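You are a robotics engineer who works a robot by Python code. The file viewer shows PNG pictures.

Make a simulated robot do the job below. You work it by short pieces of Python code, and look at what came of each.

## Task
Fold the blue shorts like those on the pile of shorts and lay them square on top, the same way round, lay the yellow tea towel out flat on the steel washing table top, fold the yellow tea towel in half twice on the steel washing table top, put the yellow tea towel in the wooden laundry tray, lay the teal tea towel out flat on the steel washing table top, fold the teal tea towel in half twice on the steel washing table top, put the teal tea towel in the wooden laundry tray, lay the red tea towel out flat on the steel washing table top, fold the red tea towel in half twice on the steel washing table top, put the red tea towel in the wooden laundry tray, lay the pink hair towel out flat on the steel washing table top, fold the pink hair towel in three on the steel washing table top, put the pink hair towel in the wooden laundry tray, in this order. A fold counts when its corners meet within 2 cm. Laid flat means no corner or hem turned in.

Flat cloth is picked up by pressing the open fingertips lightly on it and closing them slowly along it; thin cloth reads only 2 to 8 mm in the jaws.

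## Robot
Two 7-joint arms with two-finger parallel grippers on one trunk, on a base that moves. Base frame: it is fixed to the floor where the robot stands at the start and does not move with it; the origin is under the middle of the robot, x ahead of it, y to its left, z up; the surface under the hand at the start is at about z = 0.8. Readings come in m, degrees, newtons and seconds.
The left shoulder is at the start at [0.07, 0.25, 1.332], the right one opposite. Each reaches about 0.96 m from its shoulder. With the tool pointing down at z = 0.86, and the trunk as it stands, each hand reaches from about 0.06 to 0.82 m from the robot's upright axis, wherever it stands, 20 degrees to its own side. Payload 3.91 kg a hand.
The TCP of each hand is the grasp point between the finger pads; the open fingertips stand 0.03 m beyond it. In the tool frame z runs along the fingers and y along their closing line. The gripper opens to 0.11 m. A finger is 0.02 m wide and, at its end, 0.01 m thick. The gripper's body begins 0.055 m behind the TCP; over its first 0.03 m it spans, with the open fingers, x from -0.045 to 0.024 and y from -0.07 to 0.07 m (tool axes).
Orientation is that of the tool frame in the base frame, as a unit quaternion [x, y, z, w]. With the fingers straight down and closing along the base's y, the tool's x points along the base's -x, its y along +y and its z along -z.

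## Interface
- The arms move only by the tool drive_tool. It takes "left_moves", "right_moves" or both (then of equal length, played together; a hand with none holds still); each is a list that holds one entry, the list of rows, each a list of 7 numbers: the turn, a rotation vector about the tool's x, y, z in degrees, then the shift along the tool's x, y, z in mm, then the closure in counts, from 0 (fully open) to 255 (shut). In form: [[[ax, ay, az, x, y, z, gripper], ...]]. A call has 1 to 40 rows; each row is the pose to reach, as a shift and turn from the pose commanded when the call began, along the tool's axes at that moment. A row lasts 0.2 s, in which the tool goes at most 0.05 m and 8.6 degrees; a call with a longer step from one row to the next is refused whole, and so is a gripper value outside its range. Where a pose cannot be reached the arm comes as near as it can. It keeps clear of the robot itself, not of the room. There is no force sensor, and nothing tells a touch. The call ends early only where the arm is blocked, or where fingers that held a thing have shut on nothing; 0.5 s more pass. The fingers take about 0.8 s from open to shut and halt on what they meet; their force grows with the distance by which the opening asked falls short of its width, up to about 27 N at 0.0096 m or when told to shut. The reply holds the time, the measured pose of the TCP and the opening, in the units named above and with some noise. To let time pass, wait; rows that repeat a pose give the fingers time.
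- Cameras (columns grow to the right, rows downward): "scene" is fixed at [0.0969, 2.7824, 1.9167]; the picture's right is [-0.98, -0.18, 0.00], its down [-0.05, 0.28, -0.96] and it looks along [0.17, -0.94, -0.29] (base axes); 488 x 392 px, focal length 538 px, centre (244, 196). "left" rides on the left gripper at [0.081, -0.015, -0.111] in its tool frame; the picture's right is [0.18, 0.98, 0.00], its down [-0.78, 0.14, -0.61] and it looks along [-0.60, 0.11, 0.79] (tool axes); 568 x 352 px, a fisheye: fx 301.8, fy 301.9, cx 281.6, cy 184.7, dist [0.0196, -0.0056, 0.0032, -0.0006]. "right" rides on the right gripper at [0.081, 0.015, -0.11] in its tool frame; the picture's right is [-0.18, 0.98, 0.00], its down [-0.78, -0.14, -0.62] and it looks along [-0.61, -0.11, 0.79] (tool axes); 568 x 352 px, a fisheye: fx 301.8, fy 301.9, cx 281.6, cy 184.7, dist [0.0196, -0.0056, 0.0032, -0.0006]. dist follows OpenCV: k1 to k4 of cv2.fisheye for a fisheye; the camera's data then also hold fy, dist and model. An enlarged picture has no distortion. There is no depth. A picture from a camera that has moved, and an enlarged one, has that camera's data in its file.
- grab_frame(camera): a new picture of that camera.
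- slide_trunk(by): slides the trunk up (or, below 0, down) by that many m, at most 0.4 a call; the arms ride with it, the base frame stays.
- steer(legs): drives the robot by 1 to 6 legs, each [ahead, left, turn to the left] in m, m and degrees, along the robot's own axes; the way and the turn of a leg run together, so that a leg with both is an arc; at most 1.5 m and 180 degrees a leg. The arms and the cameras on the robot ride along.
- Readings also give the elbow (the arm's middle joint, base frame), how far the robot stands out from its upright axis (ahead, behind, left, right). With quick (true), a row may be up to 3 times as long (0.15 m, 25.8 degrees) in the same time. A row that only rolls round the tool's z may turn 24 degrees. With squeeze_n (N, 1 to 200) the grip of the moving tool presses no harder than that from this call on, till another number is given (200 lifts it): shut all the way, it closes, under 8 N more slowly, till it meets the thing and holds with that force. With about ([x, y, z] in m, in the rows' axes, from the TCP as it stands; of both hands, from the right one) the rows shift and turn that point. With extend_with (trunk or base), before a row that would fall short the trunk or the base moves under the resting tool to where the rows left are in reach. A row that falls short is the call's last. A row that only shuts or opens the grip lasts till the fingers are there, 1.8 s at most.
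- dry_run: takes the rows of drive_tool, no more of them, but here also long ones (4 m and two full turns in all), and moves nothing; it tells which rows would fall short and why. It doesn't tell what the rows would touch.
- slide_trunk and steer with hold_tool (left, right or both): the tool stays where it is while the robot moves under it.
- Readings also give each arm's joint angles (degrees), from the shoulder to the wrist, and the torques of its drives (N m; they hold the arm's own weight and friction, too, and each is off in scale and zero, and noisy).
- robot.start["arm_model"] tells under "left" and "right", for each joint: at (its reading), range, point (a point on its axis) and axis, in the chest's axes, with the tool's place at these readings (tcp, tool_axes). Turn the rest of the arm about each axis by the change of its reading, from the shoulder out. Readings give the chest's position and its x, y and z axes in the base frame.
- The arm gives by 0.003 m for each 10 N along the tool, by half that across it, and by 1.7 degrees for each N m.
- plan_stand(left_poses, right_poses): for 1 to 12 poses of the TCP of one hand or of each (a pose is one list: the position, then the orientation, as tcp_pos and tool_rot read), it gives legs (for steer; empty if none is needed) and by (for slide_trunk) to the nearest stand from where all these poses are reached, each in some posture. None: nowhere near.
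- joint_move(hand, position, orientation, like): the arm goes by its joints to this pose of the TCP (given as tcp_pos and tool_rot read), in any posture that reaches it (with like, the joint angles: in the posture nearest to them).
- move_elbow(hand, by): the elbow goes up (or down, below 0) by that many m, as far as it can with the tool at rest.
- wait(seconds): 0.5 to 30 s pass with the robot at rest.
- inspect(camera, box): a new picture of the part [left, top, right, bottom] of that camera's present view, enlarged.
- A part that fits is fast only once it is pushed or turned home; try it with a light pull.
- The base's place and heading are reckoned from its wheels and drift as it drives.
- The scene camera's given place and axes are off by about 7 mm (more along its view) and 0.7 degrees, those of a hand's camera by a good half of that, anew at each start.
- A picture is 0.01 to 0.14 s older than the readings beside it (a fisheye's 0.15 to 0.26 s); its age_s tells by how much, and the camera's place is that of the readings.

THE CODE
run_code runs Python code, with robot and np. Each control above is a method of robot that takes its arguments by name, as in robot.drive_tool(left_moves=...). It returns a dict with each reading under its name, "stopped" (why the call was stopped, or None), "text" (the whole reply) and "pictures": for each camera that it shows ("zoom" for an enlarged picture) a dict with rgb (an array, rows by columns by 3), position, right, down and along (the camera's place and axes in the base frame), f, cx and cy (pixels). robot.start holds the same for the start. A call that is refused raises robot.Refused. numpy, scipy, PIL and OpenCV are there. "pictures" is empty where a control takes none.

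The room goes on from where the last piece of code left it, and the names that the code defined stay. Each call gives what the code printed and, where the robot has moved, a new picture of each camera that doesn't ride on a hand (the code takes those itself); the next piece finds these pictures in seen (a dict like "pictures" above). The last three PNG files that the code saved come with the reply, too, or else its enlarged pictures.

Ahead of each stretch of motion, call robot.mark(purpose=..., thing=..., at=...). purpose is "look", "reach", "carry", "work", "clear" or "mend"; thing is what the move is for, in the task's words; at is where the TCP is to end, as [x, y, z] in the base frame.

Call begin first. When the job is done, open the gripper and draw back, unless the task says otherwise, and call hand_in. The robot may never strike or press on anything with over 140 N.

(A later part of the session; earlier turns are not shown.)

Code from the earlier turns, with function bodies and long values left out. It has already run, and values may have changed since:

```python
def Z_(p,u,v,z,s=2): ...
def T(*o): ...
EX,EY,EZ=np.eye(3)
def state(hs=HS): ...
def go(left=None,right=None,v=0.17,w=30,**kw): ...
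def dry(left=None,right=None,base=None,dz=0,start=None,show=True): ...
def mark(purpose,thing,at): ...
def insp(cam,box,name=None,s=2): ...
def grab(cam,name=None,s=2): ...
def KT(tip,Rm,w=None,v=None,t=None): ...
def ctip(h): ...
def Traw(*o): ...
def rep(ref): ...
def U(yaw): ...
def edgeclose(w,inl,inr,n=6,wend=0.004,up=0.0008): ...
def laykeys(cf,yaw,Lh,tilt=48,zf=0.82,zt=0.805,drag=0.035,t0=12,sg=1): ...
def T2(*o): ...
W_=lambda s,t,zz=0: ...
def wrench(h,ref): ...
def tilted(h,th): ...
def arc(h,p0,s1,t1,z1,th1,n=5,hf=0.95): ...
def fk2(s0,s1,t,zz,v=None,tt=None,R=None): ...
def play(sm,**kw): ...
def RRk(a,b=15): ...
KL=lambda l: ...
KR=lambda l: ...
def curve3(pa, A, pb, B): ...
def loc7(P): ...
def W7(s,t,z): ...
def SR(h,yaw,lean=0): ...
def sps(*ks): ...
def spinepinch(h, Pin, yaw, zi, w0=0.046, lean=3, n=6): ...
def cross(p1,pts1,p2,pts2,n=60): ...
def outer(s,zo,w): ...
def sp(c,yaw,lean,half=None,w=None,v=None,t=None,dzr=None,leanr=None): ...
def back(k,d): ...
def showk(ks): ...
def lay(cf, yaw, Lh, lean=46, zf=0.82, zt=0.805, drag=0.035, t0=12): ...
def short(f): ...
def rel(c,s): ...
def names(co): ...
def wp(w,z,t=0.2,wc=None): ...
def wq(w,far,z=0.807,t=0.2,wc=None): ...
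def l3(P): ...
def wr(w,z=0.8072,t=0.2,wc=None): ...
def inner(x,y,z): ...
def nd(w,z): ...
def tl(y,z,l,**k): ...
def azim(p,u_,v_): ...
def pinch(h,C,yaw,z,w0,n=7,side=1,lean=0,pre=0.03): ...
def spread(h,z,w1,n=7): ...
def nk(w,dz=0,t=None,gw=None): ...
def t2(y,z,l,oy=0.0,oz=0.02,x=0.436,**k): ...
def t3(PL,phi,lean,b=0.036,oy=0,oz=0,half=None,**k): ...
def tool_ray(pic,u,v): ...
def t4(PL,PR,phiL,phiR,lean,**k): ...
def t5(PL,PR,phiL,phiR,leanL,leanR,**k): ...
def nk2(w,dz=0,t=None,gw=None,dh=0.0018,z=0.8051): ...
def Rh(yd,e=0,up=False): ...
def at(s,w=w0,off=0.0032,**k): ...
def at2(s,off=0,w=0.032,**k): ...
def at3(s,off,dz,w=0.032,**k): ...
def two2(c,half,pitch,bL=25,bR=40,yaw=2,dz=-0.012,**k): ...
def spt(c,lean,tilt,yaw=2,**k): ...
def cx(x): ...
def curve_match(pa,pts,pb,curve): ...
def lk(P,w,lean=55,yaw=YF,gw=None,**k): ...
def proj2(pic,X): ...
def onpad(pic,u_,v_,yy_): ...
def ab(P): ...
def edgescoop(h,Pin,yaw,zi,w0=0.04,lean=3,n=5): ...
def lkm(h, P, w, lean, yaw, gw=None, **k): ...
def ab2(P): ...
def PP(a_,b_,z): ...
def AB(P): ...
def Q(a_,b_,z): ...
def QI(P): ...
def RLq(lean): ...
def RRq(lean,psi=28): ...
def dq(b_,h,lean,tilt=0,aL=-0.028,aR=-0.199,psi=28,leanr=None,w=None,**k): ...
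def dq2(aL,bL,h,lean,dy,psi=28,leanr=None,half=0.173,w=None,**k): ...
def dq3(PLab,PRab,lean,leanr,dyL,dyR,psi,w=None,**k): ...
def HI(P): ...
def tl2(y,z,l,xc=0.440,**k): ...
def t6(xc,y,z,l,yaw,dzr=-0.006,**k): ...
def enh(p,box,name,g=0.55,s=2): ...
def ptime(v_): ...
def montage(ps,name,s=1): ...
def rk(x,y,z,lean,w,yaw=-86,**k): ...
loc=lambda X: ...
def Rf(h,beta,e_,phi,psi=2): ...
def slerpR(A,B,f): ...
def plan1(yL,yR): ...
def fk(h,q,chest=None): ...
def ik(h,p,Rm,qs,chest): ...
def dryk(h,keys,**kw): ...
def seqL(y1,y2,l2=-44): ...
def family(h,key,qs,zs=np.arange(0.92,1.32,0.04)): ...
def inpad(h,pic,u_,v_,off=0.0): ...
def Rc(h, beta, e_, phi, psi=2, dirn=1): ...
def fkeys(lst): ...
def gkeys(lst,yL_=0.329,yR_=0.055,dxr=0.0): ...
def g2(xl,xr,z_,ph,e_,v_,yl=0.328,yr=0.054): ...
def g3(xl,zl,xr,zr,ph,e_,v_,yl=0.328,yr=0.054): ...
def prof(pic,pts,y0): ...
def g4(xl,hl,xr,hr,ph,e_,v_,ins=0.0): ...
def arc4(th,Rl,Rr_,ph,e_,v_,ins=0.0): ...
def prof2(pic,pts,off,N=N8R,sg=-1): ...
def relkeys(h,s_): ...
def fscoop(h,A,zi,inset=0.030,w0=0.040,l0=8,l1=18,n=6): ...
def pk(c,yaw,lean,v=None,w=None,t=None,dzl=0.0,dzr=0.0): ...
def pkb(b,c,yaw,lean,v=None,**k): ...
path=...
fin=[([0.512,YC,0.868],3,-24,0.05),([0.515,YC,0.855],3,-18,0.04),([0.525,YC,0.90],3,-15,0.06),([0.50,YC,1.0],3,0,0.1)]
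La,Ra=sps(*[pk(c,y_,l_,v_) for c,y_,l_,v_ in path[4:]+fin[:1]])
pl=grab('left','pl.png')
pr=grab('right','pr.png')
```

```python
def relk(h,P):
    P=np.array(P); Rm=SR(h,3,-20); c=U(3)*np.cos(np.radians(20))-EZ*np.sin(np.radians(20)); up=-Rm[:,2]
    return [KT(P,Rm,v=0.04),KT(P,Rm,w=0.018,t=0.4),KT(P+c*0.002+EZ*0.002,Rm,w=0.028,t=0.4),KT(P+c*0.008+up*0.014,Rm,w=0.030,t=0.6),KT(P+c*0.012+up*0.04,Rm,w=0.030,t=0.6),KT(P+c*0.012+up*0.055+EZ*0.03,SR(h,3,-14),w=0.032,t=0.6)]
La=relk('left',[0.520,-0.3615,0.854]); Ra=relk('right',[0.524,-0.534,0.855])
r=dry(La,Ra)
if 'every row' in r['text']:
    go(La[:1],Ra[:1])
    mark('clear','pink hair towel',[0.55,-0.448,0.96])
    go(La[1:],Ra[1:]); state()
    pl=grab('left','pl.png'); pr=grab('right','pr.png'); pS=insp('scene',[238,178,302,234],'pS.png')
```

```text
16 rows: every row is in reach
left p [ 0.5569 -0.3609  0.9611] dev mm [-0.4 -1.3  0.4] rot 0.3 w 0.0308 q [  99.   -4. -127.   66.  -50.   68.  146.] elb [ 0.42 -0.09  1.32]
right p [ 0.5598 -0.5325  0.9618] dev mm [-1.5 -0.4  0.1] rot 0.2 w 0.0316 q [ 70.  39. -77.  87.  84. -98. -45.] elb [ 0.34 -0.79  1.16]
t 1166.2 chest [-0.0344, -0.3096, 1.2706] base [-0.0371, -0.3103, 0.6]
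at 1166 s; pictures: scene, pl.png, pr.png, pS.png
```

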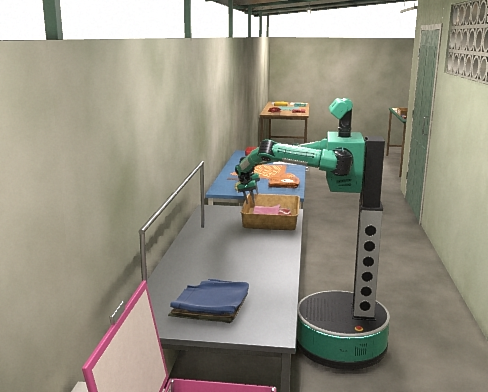

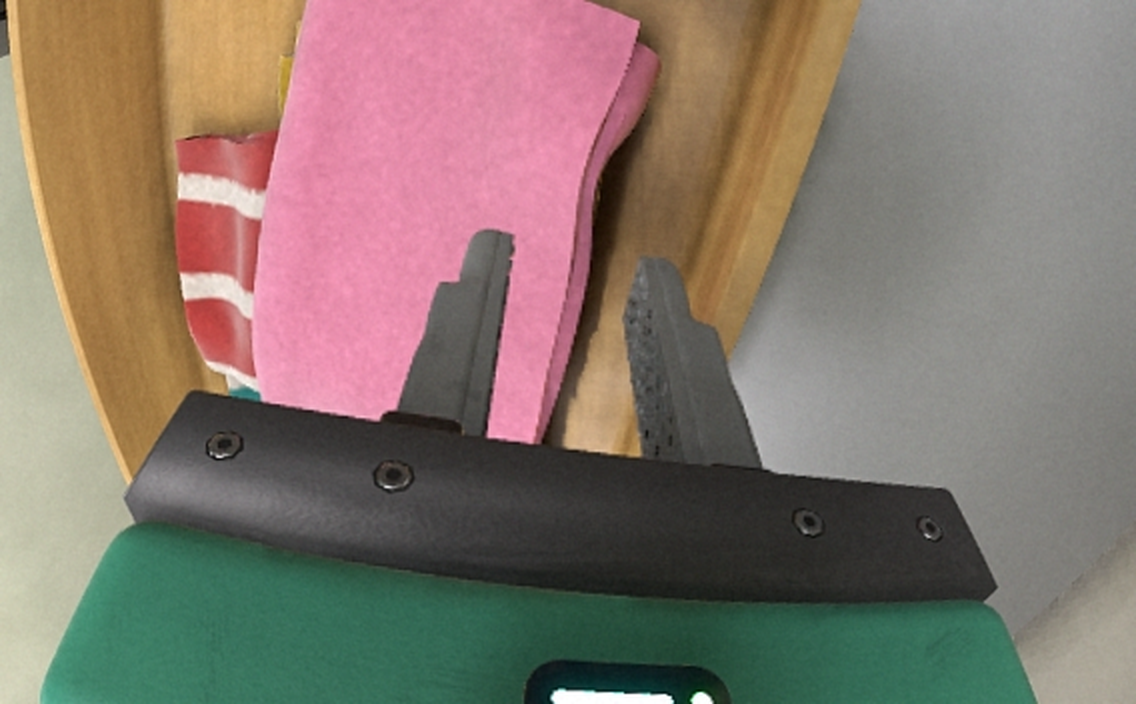

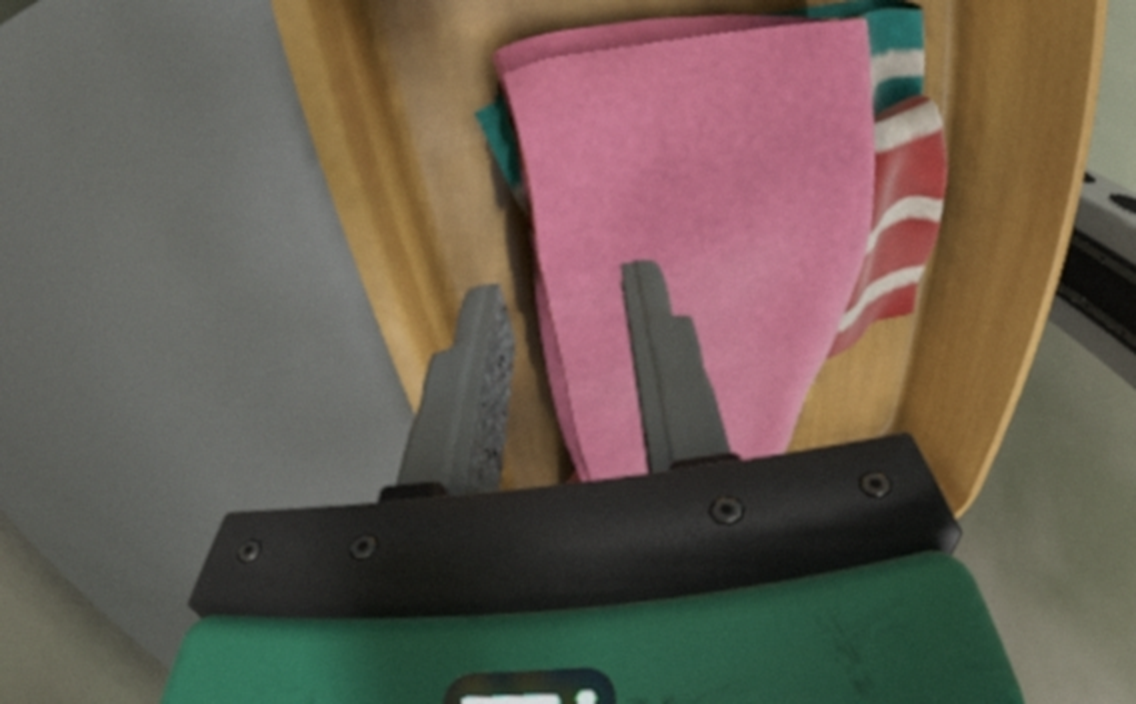

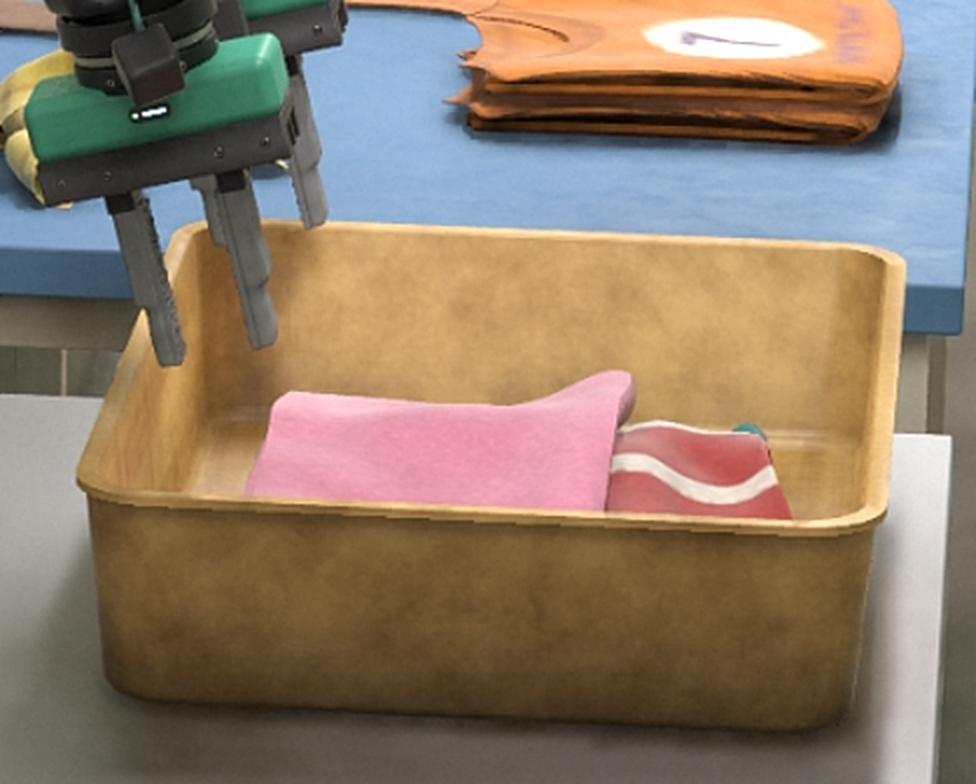

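```python
pA=insp('left',[140,0,350,12],'pA.png'); pB=insp('right',[230,0,470,40],'pB.png'); pA1=insp('left',[290,0,350,45],'pA1.png'); pB1=insp('right',[225,5,285,65],'pB1.png')
from PIL import Image
Image.fromarray(np.hstack([np.array(Image.open('pA1.png').convert('RGB').resize((700,700))),np.array(Image.open('pB1.png').convert('RGB').resize((700,700)))])).save('mm.png')
Image.open('pA.png').save('pA_.png'); Image.open('pB.png').save('pB_.png')
```

```text
at 1166 s; pictures: mm.png, pA_.png, pB_.png
```

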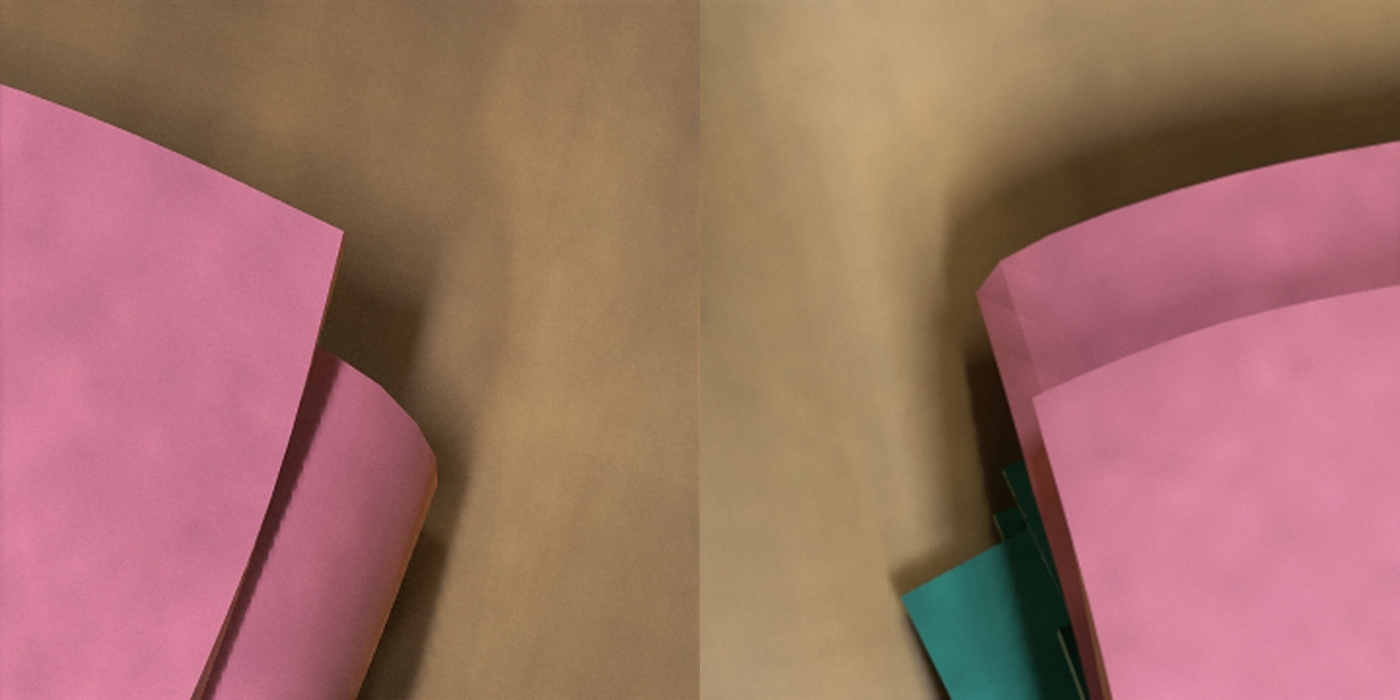

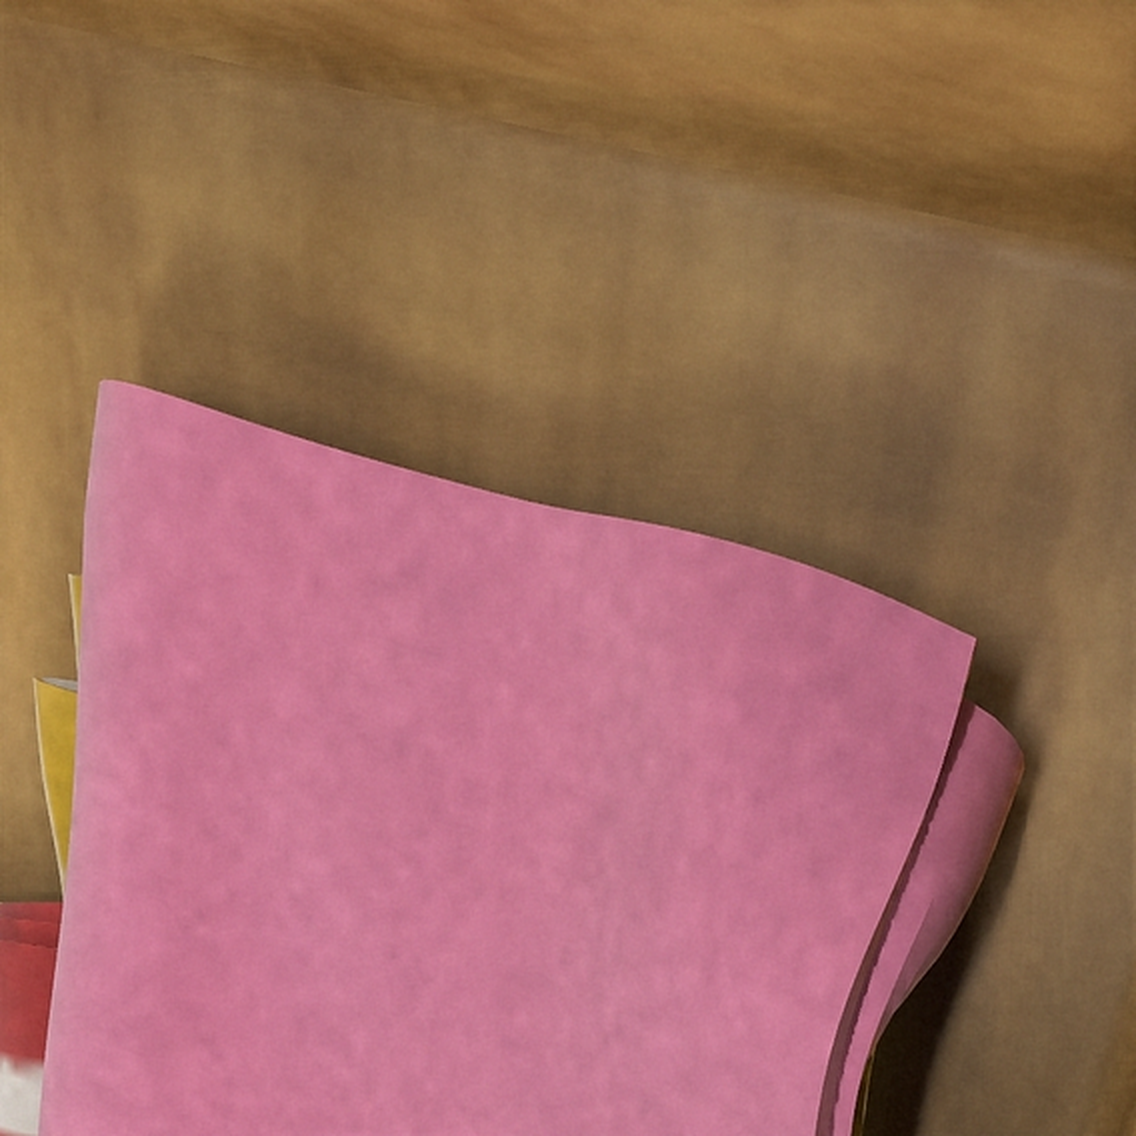

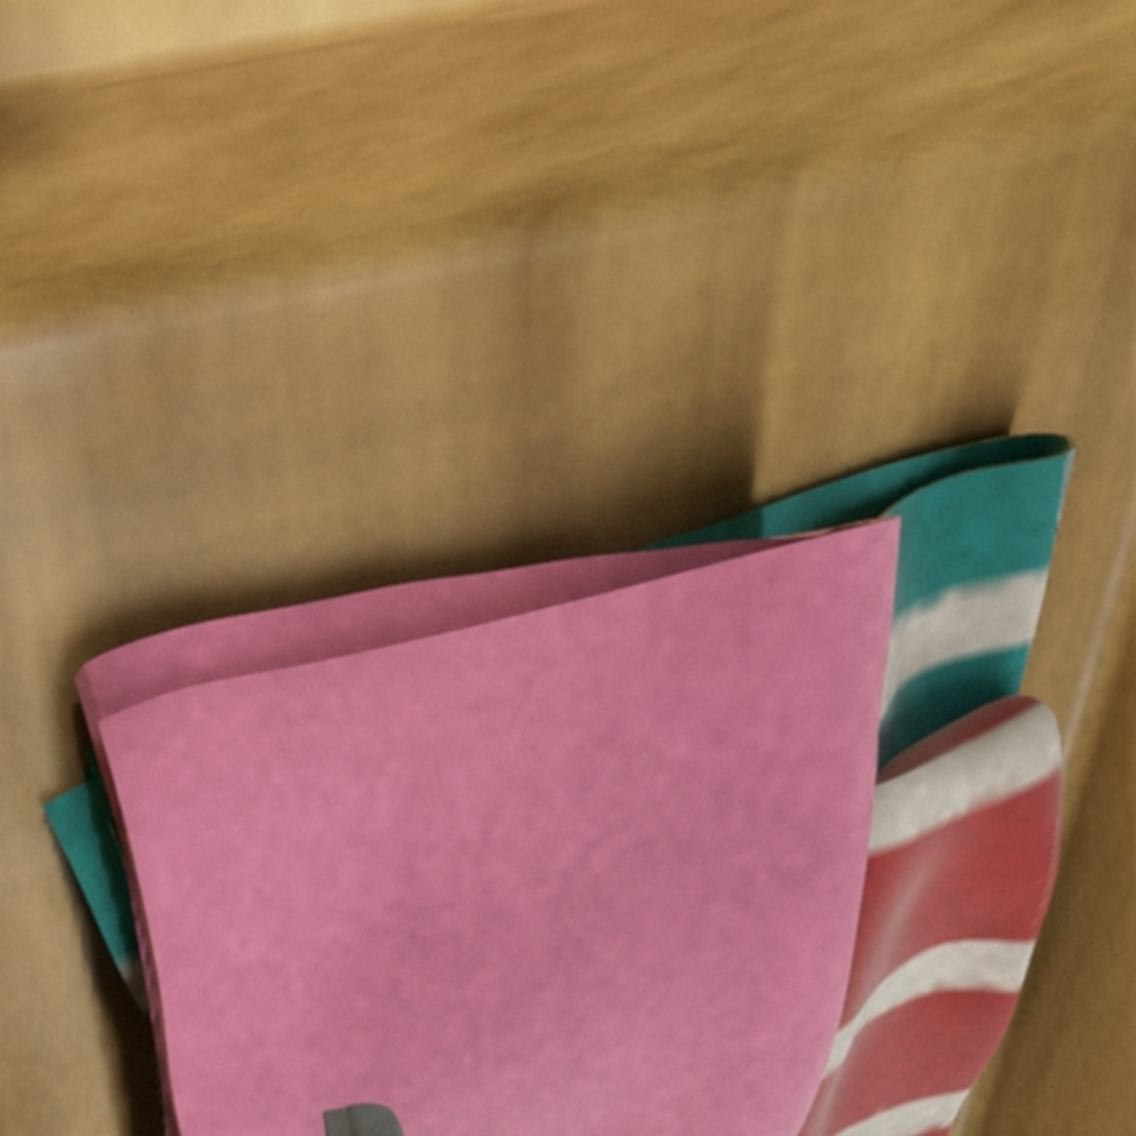

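```python
k_=1136/700
for zc,za in [(0.836,0.826),(0.84,0.826),(0.834,0.83)]:
    a_=Z_(pA1,344*k_,231*k_,zc); b_=Z_(pA1,437*k_,465*k_,za); b2=Z_(pA1,410*k_,415*k_,za+0.003)
    print(a_.round(4),b_.round(4),np.linalg.norm((a_-b_)[:2]).round(4),np.linalg.norm((a_-b2)[:2]).round(4),np.linalg.norm(a_-b2).round(4))
a_=Z_(pB1,334*k_,398*k_,0.848); b_=Z_(pB1,290*k_,277*k_,0.84); print(a_.round(4),b_.round(4),np.linalg.norm(a_-b_))
print('cams',pA1['position'],pB1['position'])
print('yellow closed',Z_(pA,70,575,0.82).round(4),Z_(pA,35,680,0.826).round(4))
print('teal',[Z_(pB1,a*k_,b*k_,0.815).round(4) for a,b in [(203,598),(303,470),(294,515),(360,630)]])
```

```text
[ 0.5385 -0.3024  0.836 ] [ 0.5497 -0.3165  0.826 ] 0.018 0.0137 0.0154
[ 0.539  -0.3021  0.84  ] [ 0.5497 -0.3165  0.826 ] 0.018 0.0136 0.0175
[ 0.5383 -0.3025  0.834 ] [ 0.5499 -0.316   0.83  ] 0.0178 0.0135 0.0136
[ 0.5495 -0.5836  0.848 ] [ 0.5503 -0.5912  0.84  ] 0.011084459125879156
cams [ 0.5737 -0.2861  1.0718] [ 0.5834 -0.6187  1.0714]
yellow closed [ 0.3791 -0.332   0.82  ] [ 0.3746 -0.3489  0.826 ]
teal [array([ 0.5605, -0.5645,  0.815 ]), array([ 0.5493, -0.5733,  0.815 ]), array([ 0.5508, -0.5698,  0.815 ]), array([ 0.5467, -0.5592,  0.815 ])]
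at 1166 s; pictures: none, as the robot has not moved
```

```python
La=[KT([0.525,-0.32,0.955],SR('left',3,-6),w=0.06,v=0.12),KT([0.475,-0.245,0.96],SR('left',3,0),w=0.105,v=0.12)]
Ra=[KT([0.525,-0.575,0.955],SR('right',3,-6),w=0.06,v=0.12),KT([0.45,-0.655,0.96],SR('right',3,0),w=0.105,v=0.12)]
r=dry(La,Ra)
if 'every row' in r['text']:
    mark('clear','pink hair towel',[0.475,-0.245,0.99])
    go(La,Ra); state()
    pl=grab('left','pl.png'); pr=grab('right','pr.png')
```

```text
8 rows: every row is in reach
left p [ 0.4753 -0.2462  0.99  ] dev mm [ 0.3 -1.2  0. ] rot 0.2 w 0.1045 q [ 117.   10. -138.  105.  -67.   45.  166.] elb [0.39 0.   1.44]
right p [ 0.4492 -0.6555  0.9896] dev mm [-0.8 -0.5 -0.4] rot 0.3 w 0.1049 q [ 66.  69. -75. 116.  78. -87. -45.] elb [ 0.19 -0.92  1.21]
t 1168.3 chest [-0.0358, -0.31, 1.2697] base [-0.0371, -0.3104, 0.6]
at 1168 s; pictures: scene, pl.png, pr.png
```

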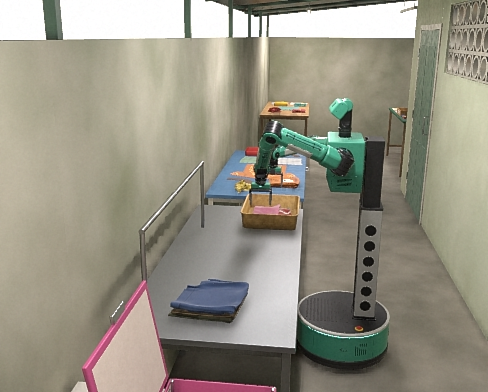

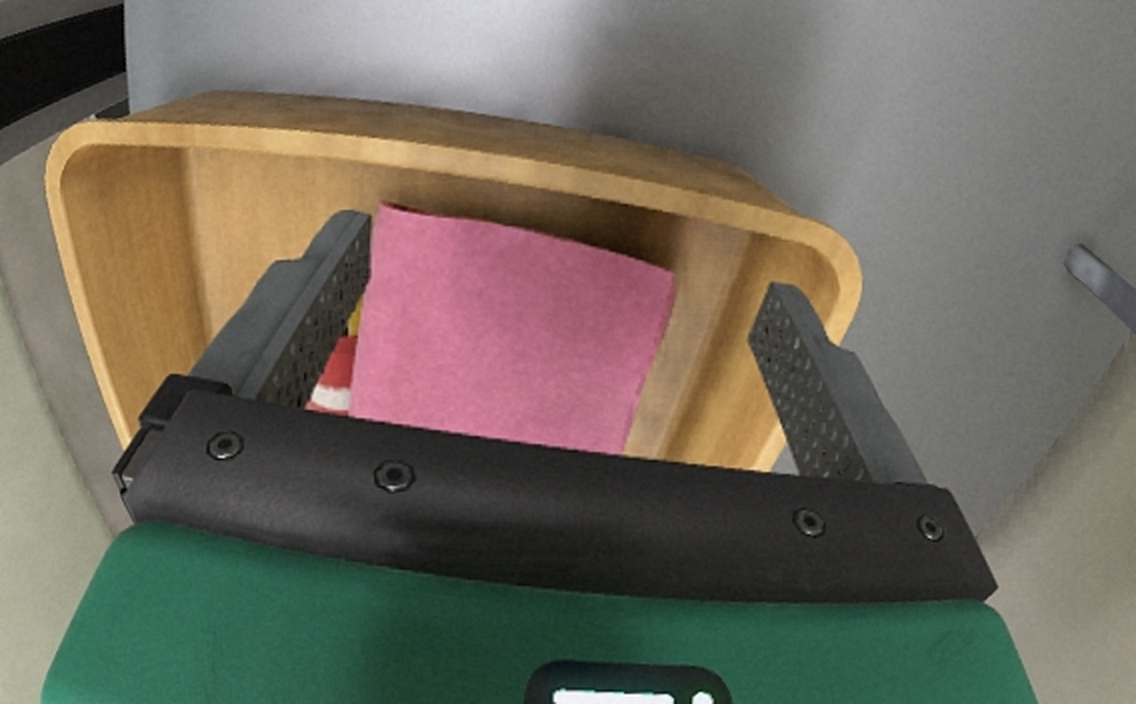

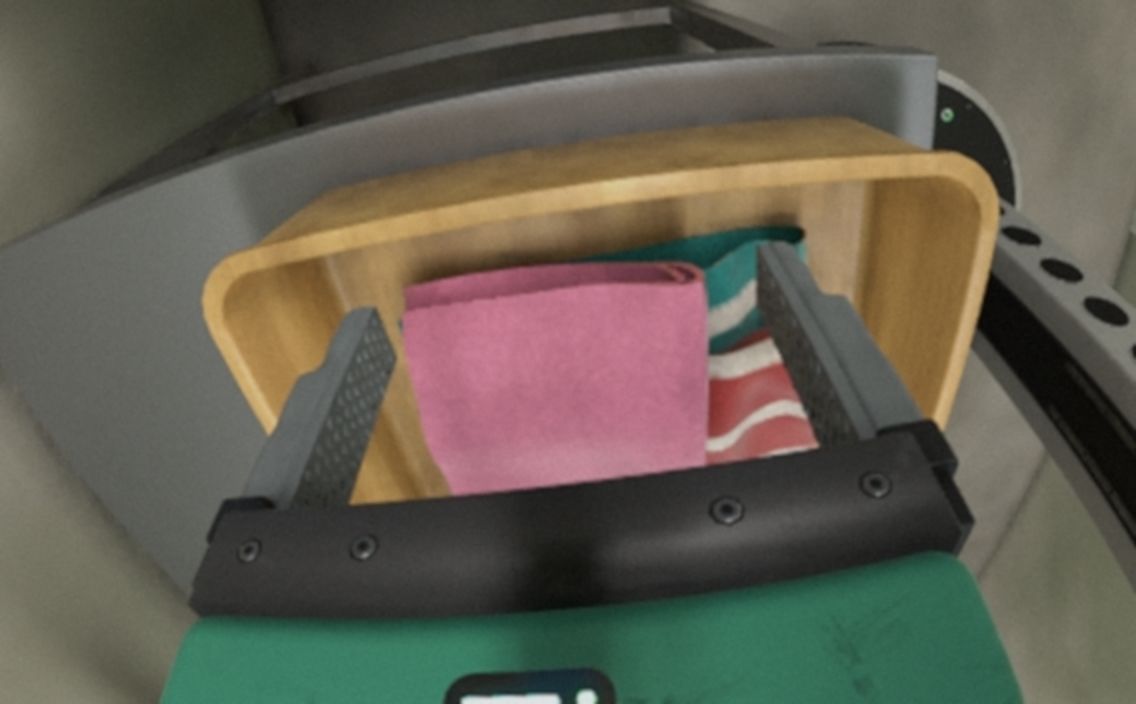

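```python
qA=insp('left',[305,115,355,165],'qA.png'); qB=insp('left',[178,85,228,135],'qB.png'); qC=insp('right',[312,112,362,162],'qC.png'); qD=insp('right',[188,125,238,175],'qD.png')
ld=lambda n:np.array(Image.open(n).convert('RGB').resize((568,568)))
Image.fromarray(np.vstack([np.hstack([ld('qB.png'),ld('qA.png')]),np.hstack([ld('qD.png'),ld('qC.png')])])).save('mm.png')
Image.open('qA.png').save('qA_.png'); Image.open('qC.png').save('qC_.png')
```

```text
at 1168 s; pictures: mm.png, qA_.png, qC_.png
```

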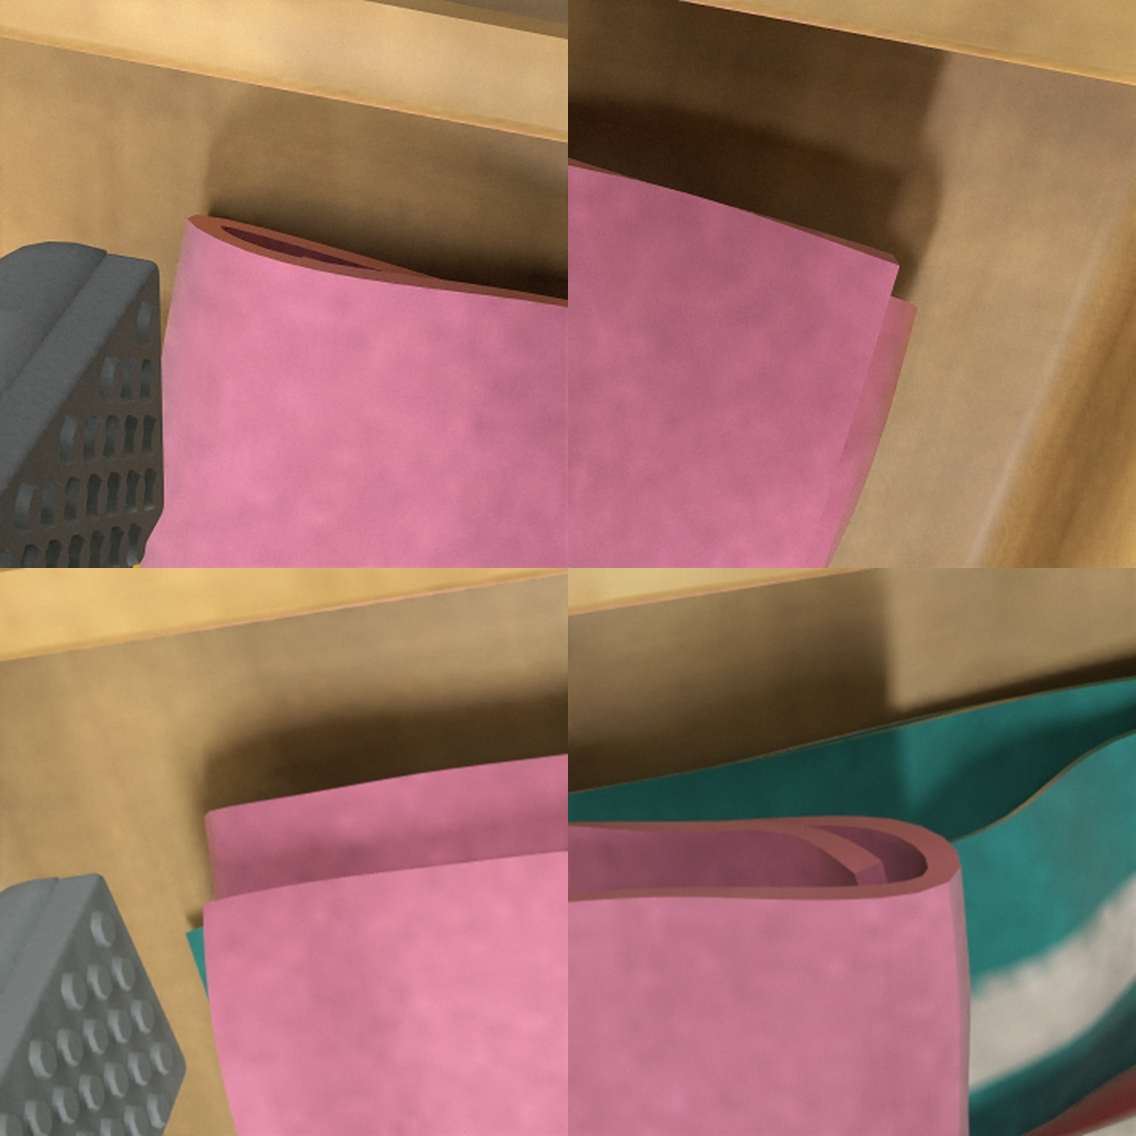

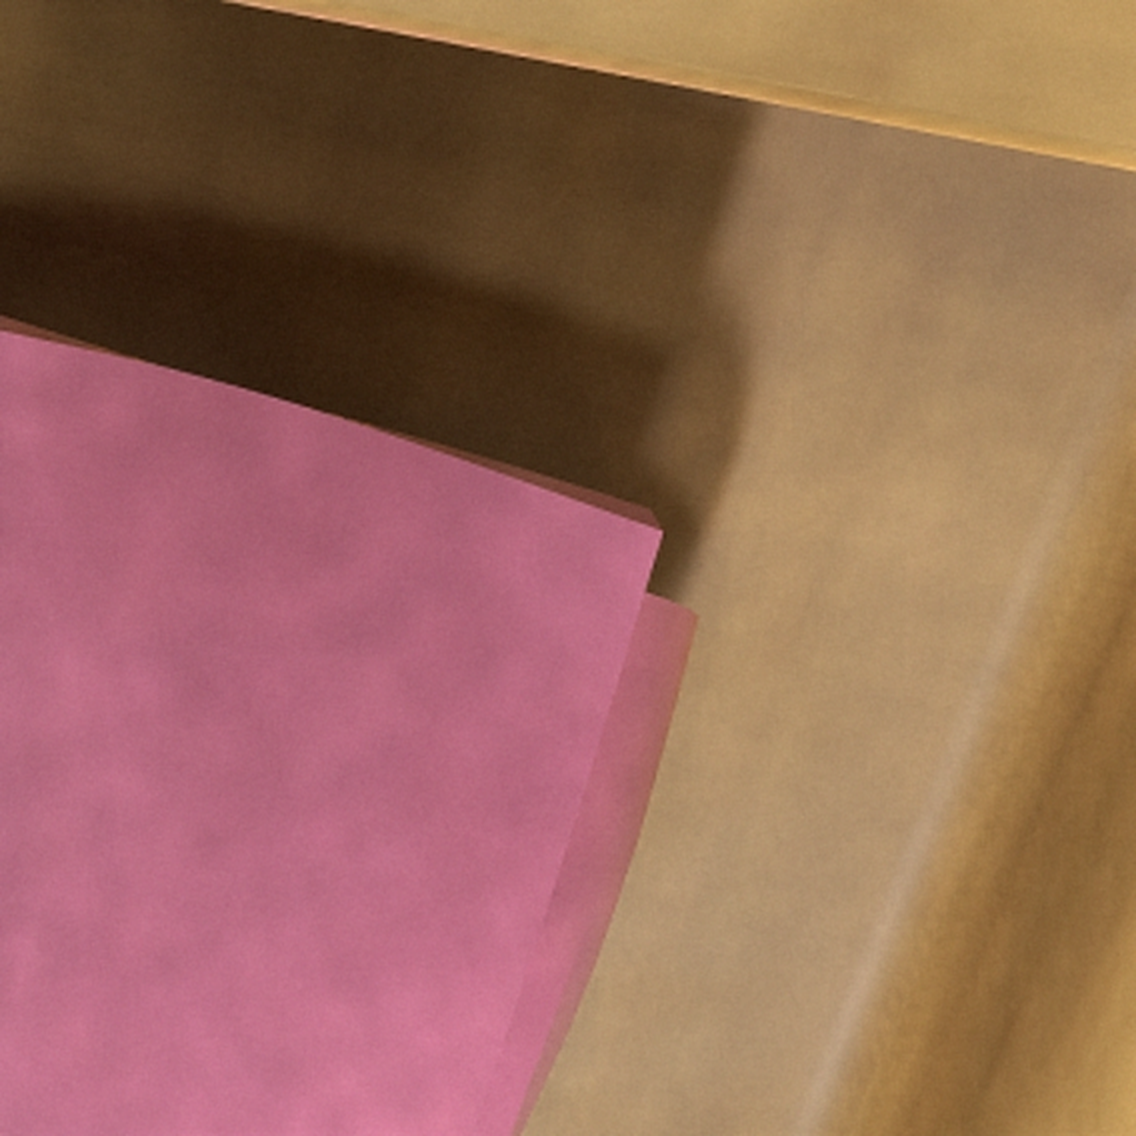

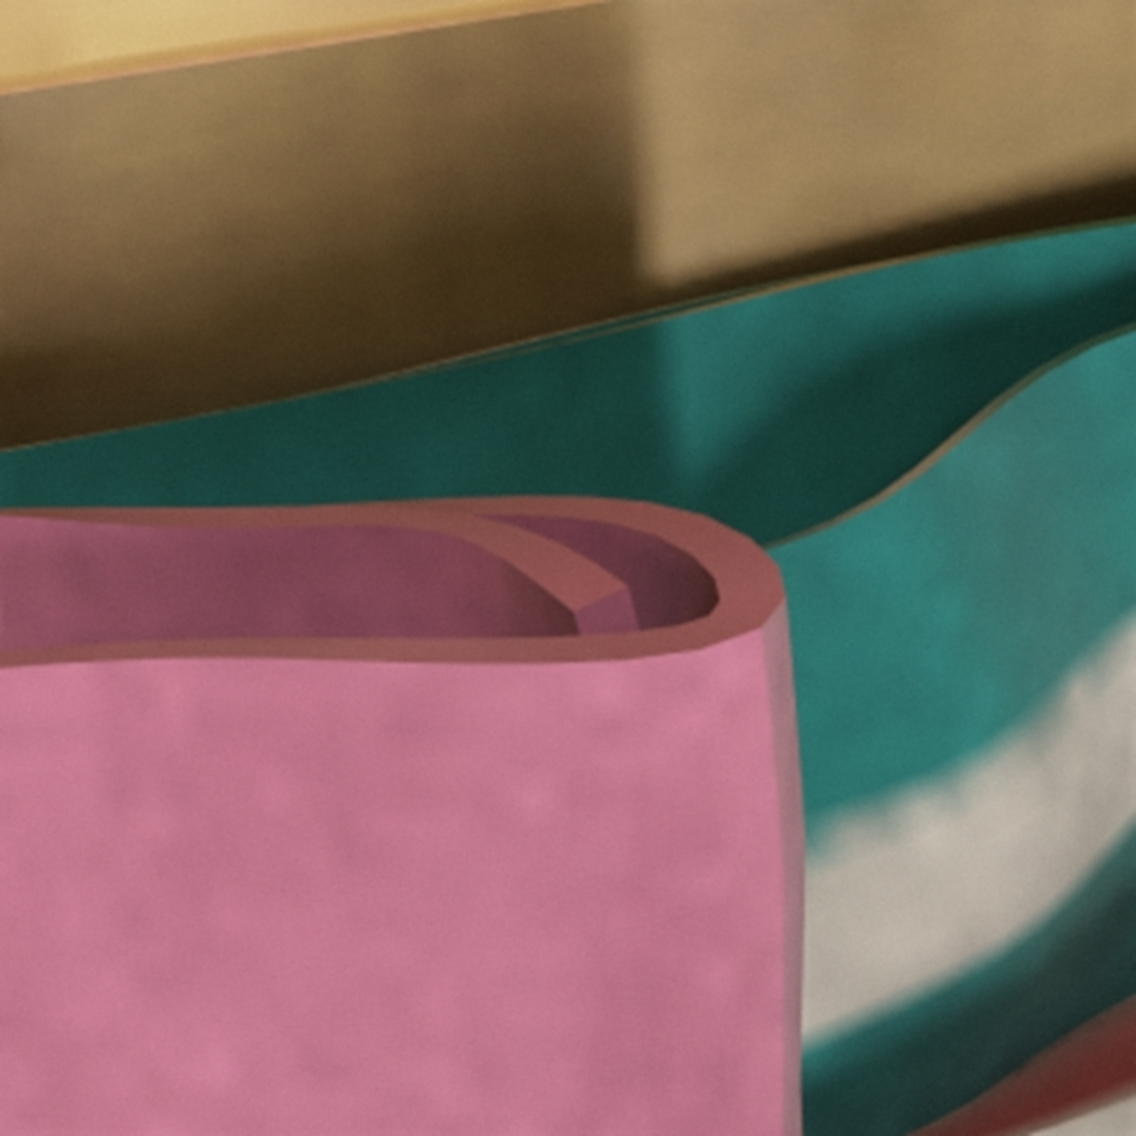

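```python
a_,e1=T((pA1,558,375),(qA,662,532)); b_,e2=T((pA1,709,755),(qA,698,615)); print('top left',a_,e1,b_,e2,(a_-b_).round(4),np.linalg.norm((a_-b_)[:2]),np.linalg.norm(a_-b_))
a_,e1=T((pB1,542,646),(qD,408,680)); b_,e2=T((pB1,449,477),(qD,412,500)); print('top right',a_,e1,b_,e2,(a_-b_).round(4),np.linalg.norm((a_-b_)[:2]),np.linalg.norm(a_-b_))
print('inner right',Z_(qC,600,598,0.858).round(4),Z_(qC,752,598,0.858).round(4),Z_(qC,785,598,0.858).round(4))
print('inner left',Z_(qB,605,515,0.828).round(4),Z_(qB,410,440,0.828).round(4),Z_(qB,378,436,0.828).round(4))
im=np.array(Image.open('qB.png').convert('RGB')).astype(float)[380:640,340:920]
Image.fromarray((255*(im/255)**0.55).astype(np.uint8)).resize((1160,520)).save('mm.png')
```

```text
top left [ 0.5395 -0.3014  0.8365] [0.0013, 0.0013] [ 0.5503 -0.3164  0.8185] [0.0015, 0.0015] [-0.0108  0.015   0.0181] 0.01844398506447253 0.02582010465734082
top right [ 0.5478 -0.5815  0.8313] [0.0006, 0.0006] [ 0.5492 -0.5877  0.8149] [0.0006, 0.0006] [-0.0014  0.0063  0.0164] 0.00640764458830256 0.017619168725588233
inner right [ 0.4028 -0.6014  0.858 ] [ 0.393  -0.6002  0.858 ] [ 0.3909 -0.5999  0.858 ]
inner left [ 0.4064 -0.2992  0.828 ] [ 0.3936 -0.2969  0.828 ] [ 0.3915 -0.2971  0.828 ]
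at 1168 s; pictures: mm.png
```

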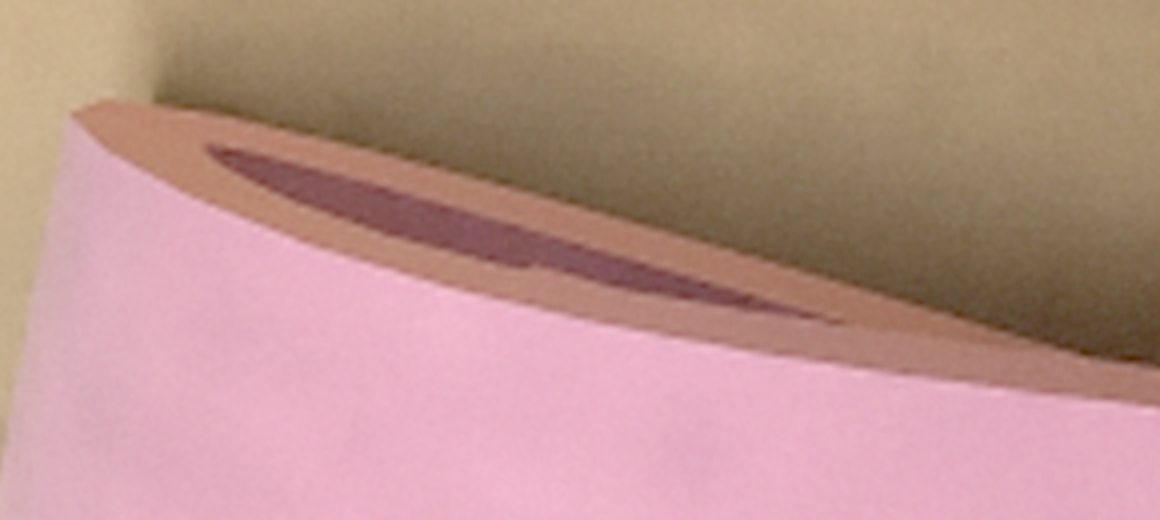

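```python
qE=insp('left',[265,120,375,230],'qE.png')
print(qE['position'],pA['position'])
```

```text
[ 0.4657 -0.1717  1.1003] [ 0.5737 -0.2861  1.0718]
at 1168 s; pictures: qE.png
```

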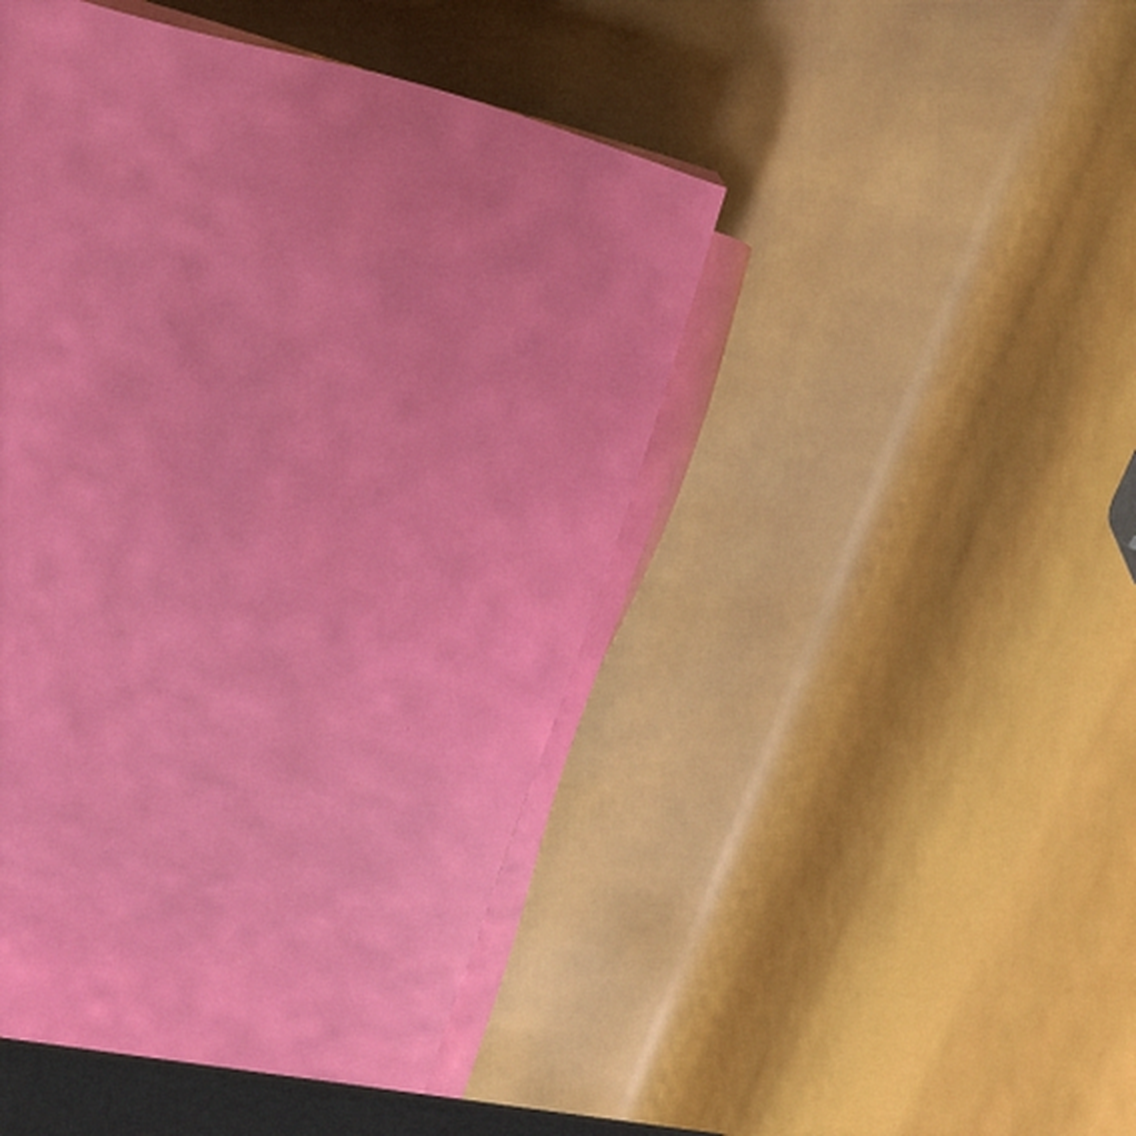

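```python
hem_q=[(726,188),(712,240),(680,345),(640,470),(605,590),(560,715),(525,810),(480,930),(440,1040),(425,1090)]
lp_q=[(750,250),(720,370),(680,490),(615,630),(570,745),(535,870),(505,980),(465,1098)]
print('hem'); _=curve_match(pA,[(975,638),(962,700),(935,790),(895,885),(855,965),(828,1050),(815,1130)],qE,hem_q)
print('loop'); _=curve_match(pA,[(1022,760),(1005,830),(975,895),(930,965),(885,1030),(862,1080),(855,1130)],qE,lp_q)
qF=insp('left',[185,90,345,150],'qF.png')
```

```text
hem
(975, 638) [ 0.539 -0.302  0.842] [0.0, 0.0] [715. 228.]
(962, 700) [ 0.5395 -0.3096  0.8422] [0.0, 0.0] [695. 296.]
(935, 790) [ 0.5394 -0.3213  0.8447] [0.0001, 0.0001] [661. 406.]
(895, 885) [ 0.538  -0.3338  0.8527] [0.0, 0.0] [617. 550.]
(855, 965) [ 0.5361 -0.3445  0.8602] [0.0001, 0.0001] [575. 672.]
(828, 1050) [ 0.5356 -0.357   0.8628] [0.0001, 0.0001] [536. 781.]
(815, 1130) [ 0.5364 -0.3706  0.8615] [0.0, 0.0] [502. 872.]
loop
(1022, 760) [ 0.5494 -0.3168  0.8251] [0.0001, 0.0001] [741. 288.]
(1005, 830) [ 0.5501 -0.3267  0.8269] [0.0001, 0.0001] [718. 377.]
(975, 895) [ 0.5487 -0.3361  0.8331] [0.0, 0.0] [684. 478.]
(930, 965) [ 0.5455 -0.3464  0.8406] [0.0001, 0.0001] [634. 589.]
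(885, 1030) [ 0.542  -0.3556  0.8502] [0.0, 0.0] [585. 706.]
(862, 1080) [ 0.541  -0.3629  0.8545] [0.0001, 0.0001] [560. 781.]
(855, 1130) [ 0.5419 -0.3715  0.8539] [0.0001, 0.0001] [544. 839.]
at 1168 s; pictures: qF.png
```

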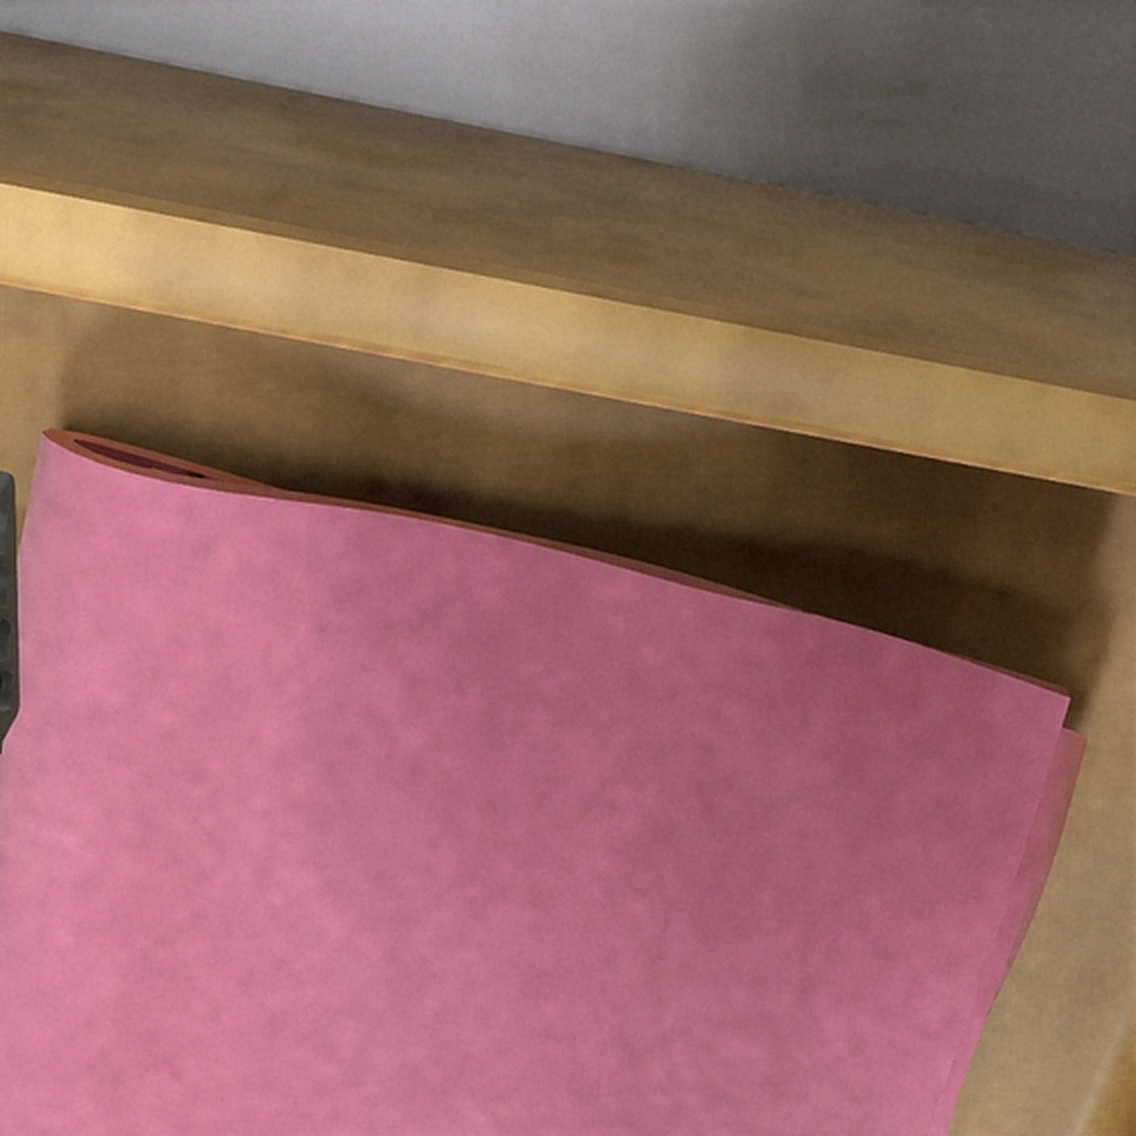

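```python
Rv=SR('left',3,0); Pp=np.array([0.529,-0.3545,0.839])
La=[KT([0.505,-0.31,0.935],Rv,w=0.04,v=0.14),KT(Pp+[0,0,0.04],Rv,w=0.0,v=0.12),KT(Pp+[0,0,0.015],Rv,w=0.0,v=0.06),KT(Pp,Rv,w=0.0,v=0.03)]
r=dry(La,None)
if 'every row' in r['text']:
    mark('mend','pink hair towel',list(Pp+[0,0,0.03]))
    go(La,None); state()
    p1=insp('left',[240,0,380,140],'p1.png'); pl=grab('left','pl.png')
```

```text
11 rows: every row is in reach
left p [ 0.5289 -0.3558  0.8689] dev mm [-0.1 -1.3 -0.1] rot 0.2 w 0.0 q [  98.   -6. -137.   77.  -66.   46.  162.] elb [ 0.42 -0.11  1.31]
right p [ 0.4493 -0.6553  0.9896] dev mm [-0.7 -0.3 -0.4] rot 0.4 w 0.1049 q [ 66.  68. -75. 117.  78. -87. -44.] elb [ 0.19 -0.92  1.21]
t 1170.9 chest [-0.0352, -0.3105, 1.2698] base [-0.0371, -0.3104, 0.6]
at 1171 s; pictures: scene, p1.png, pl.png
```

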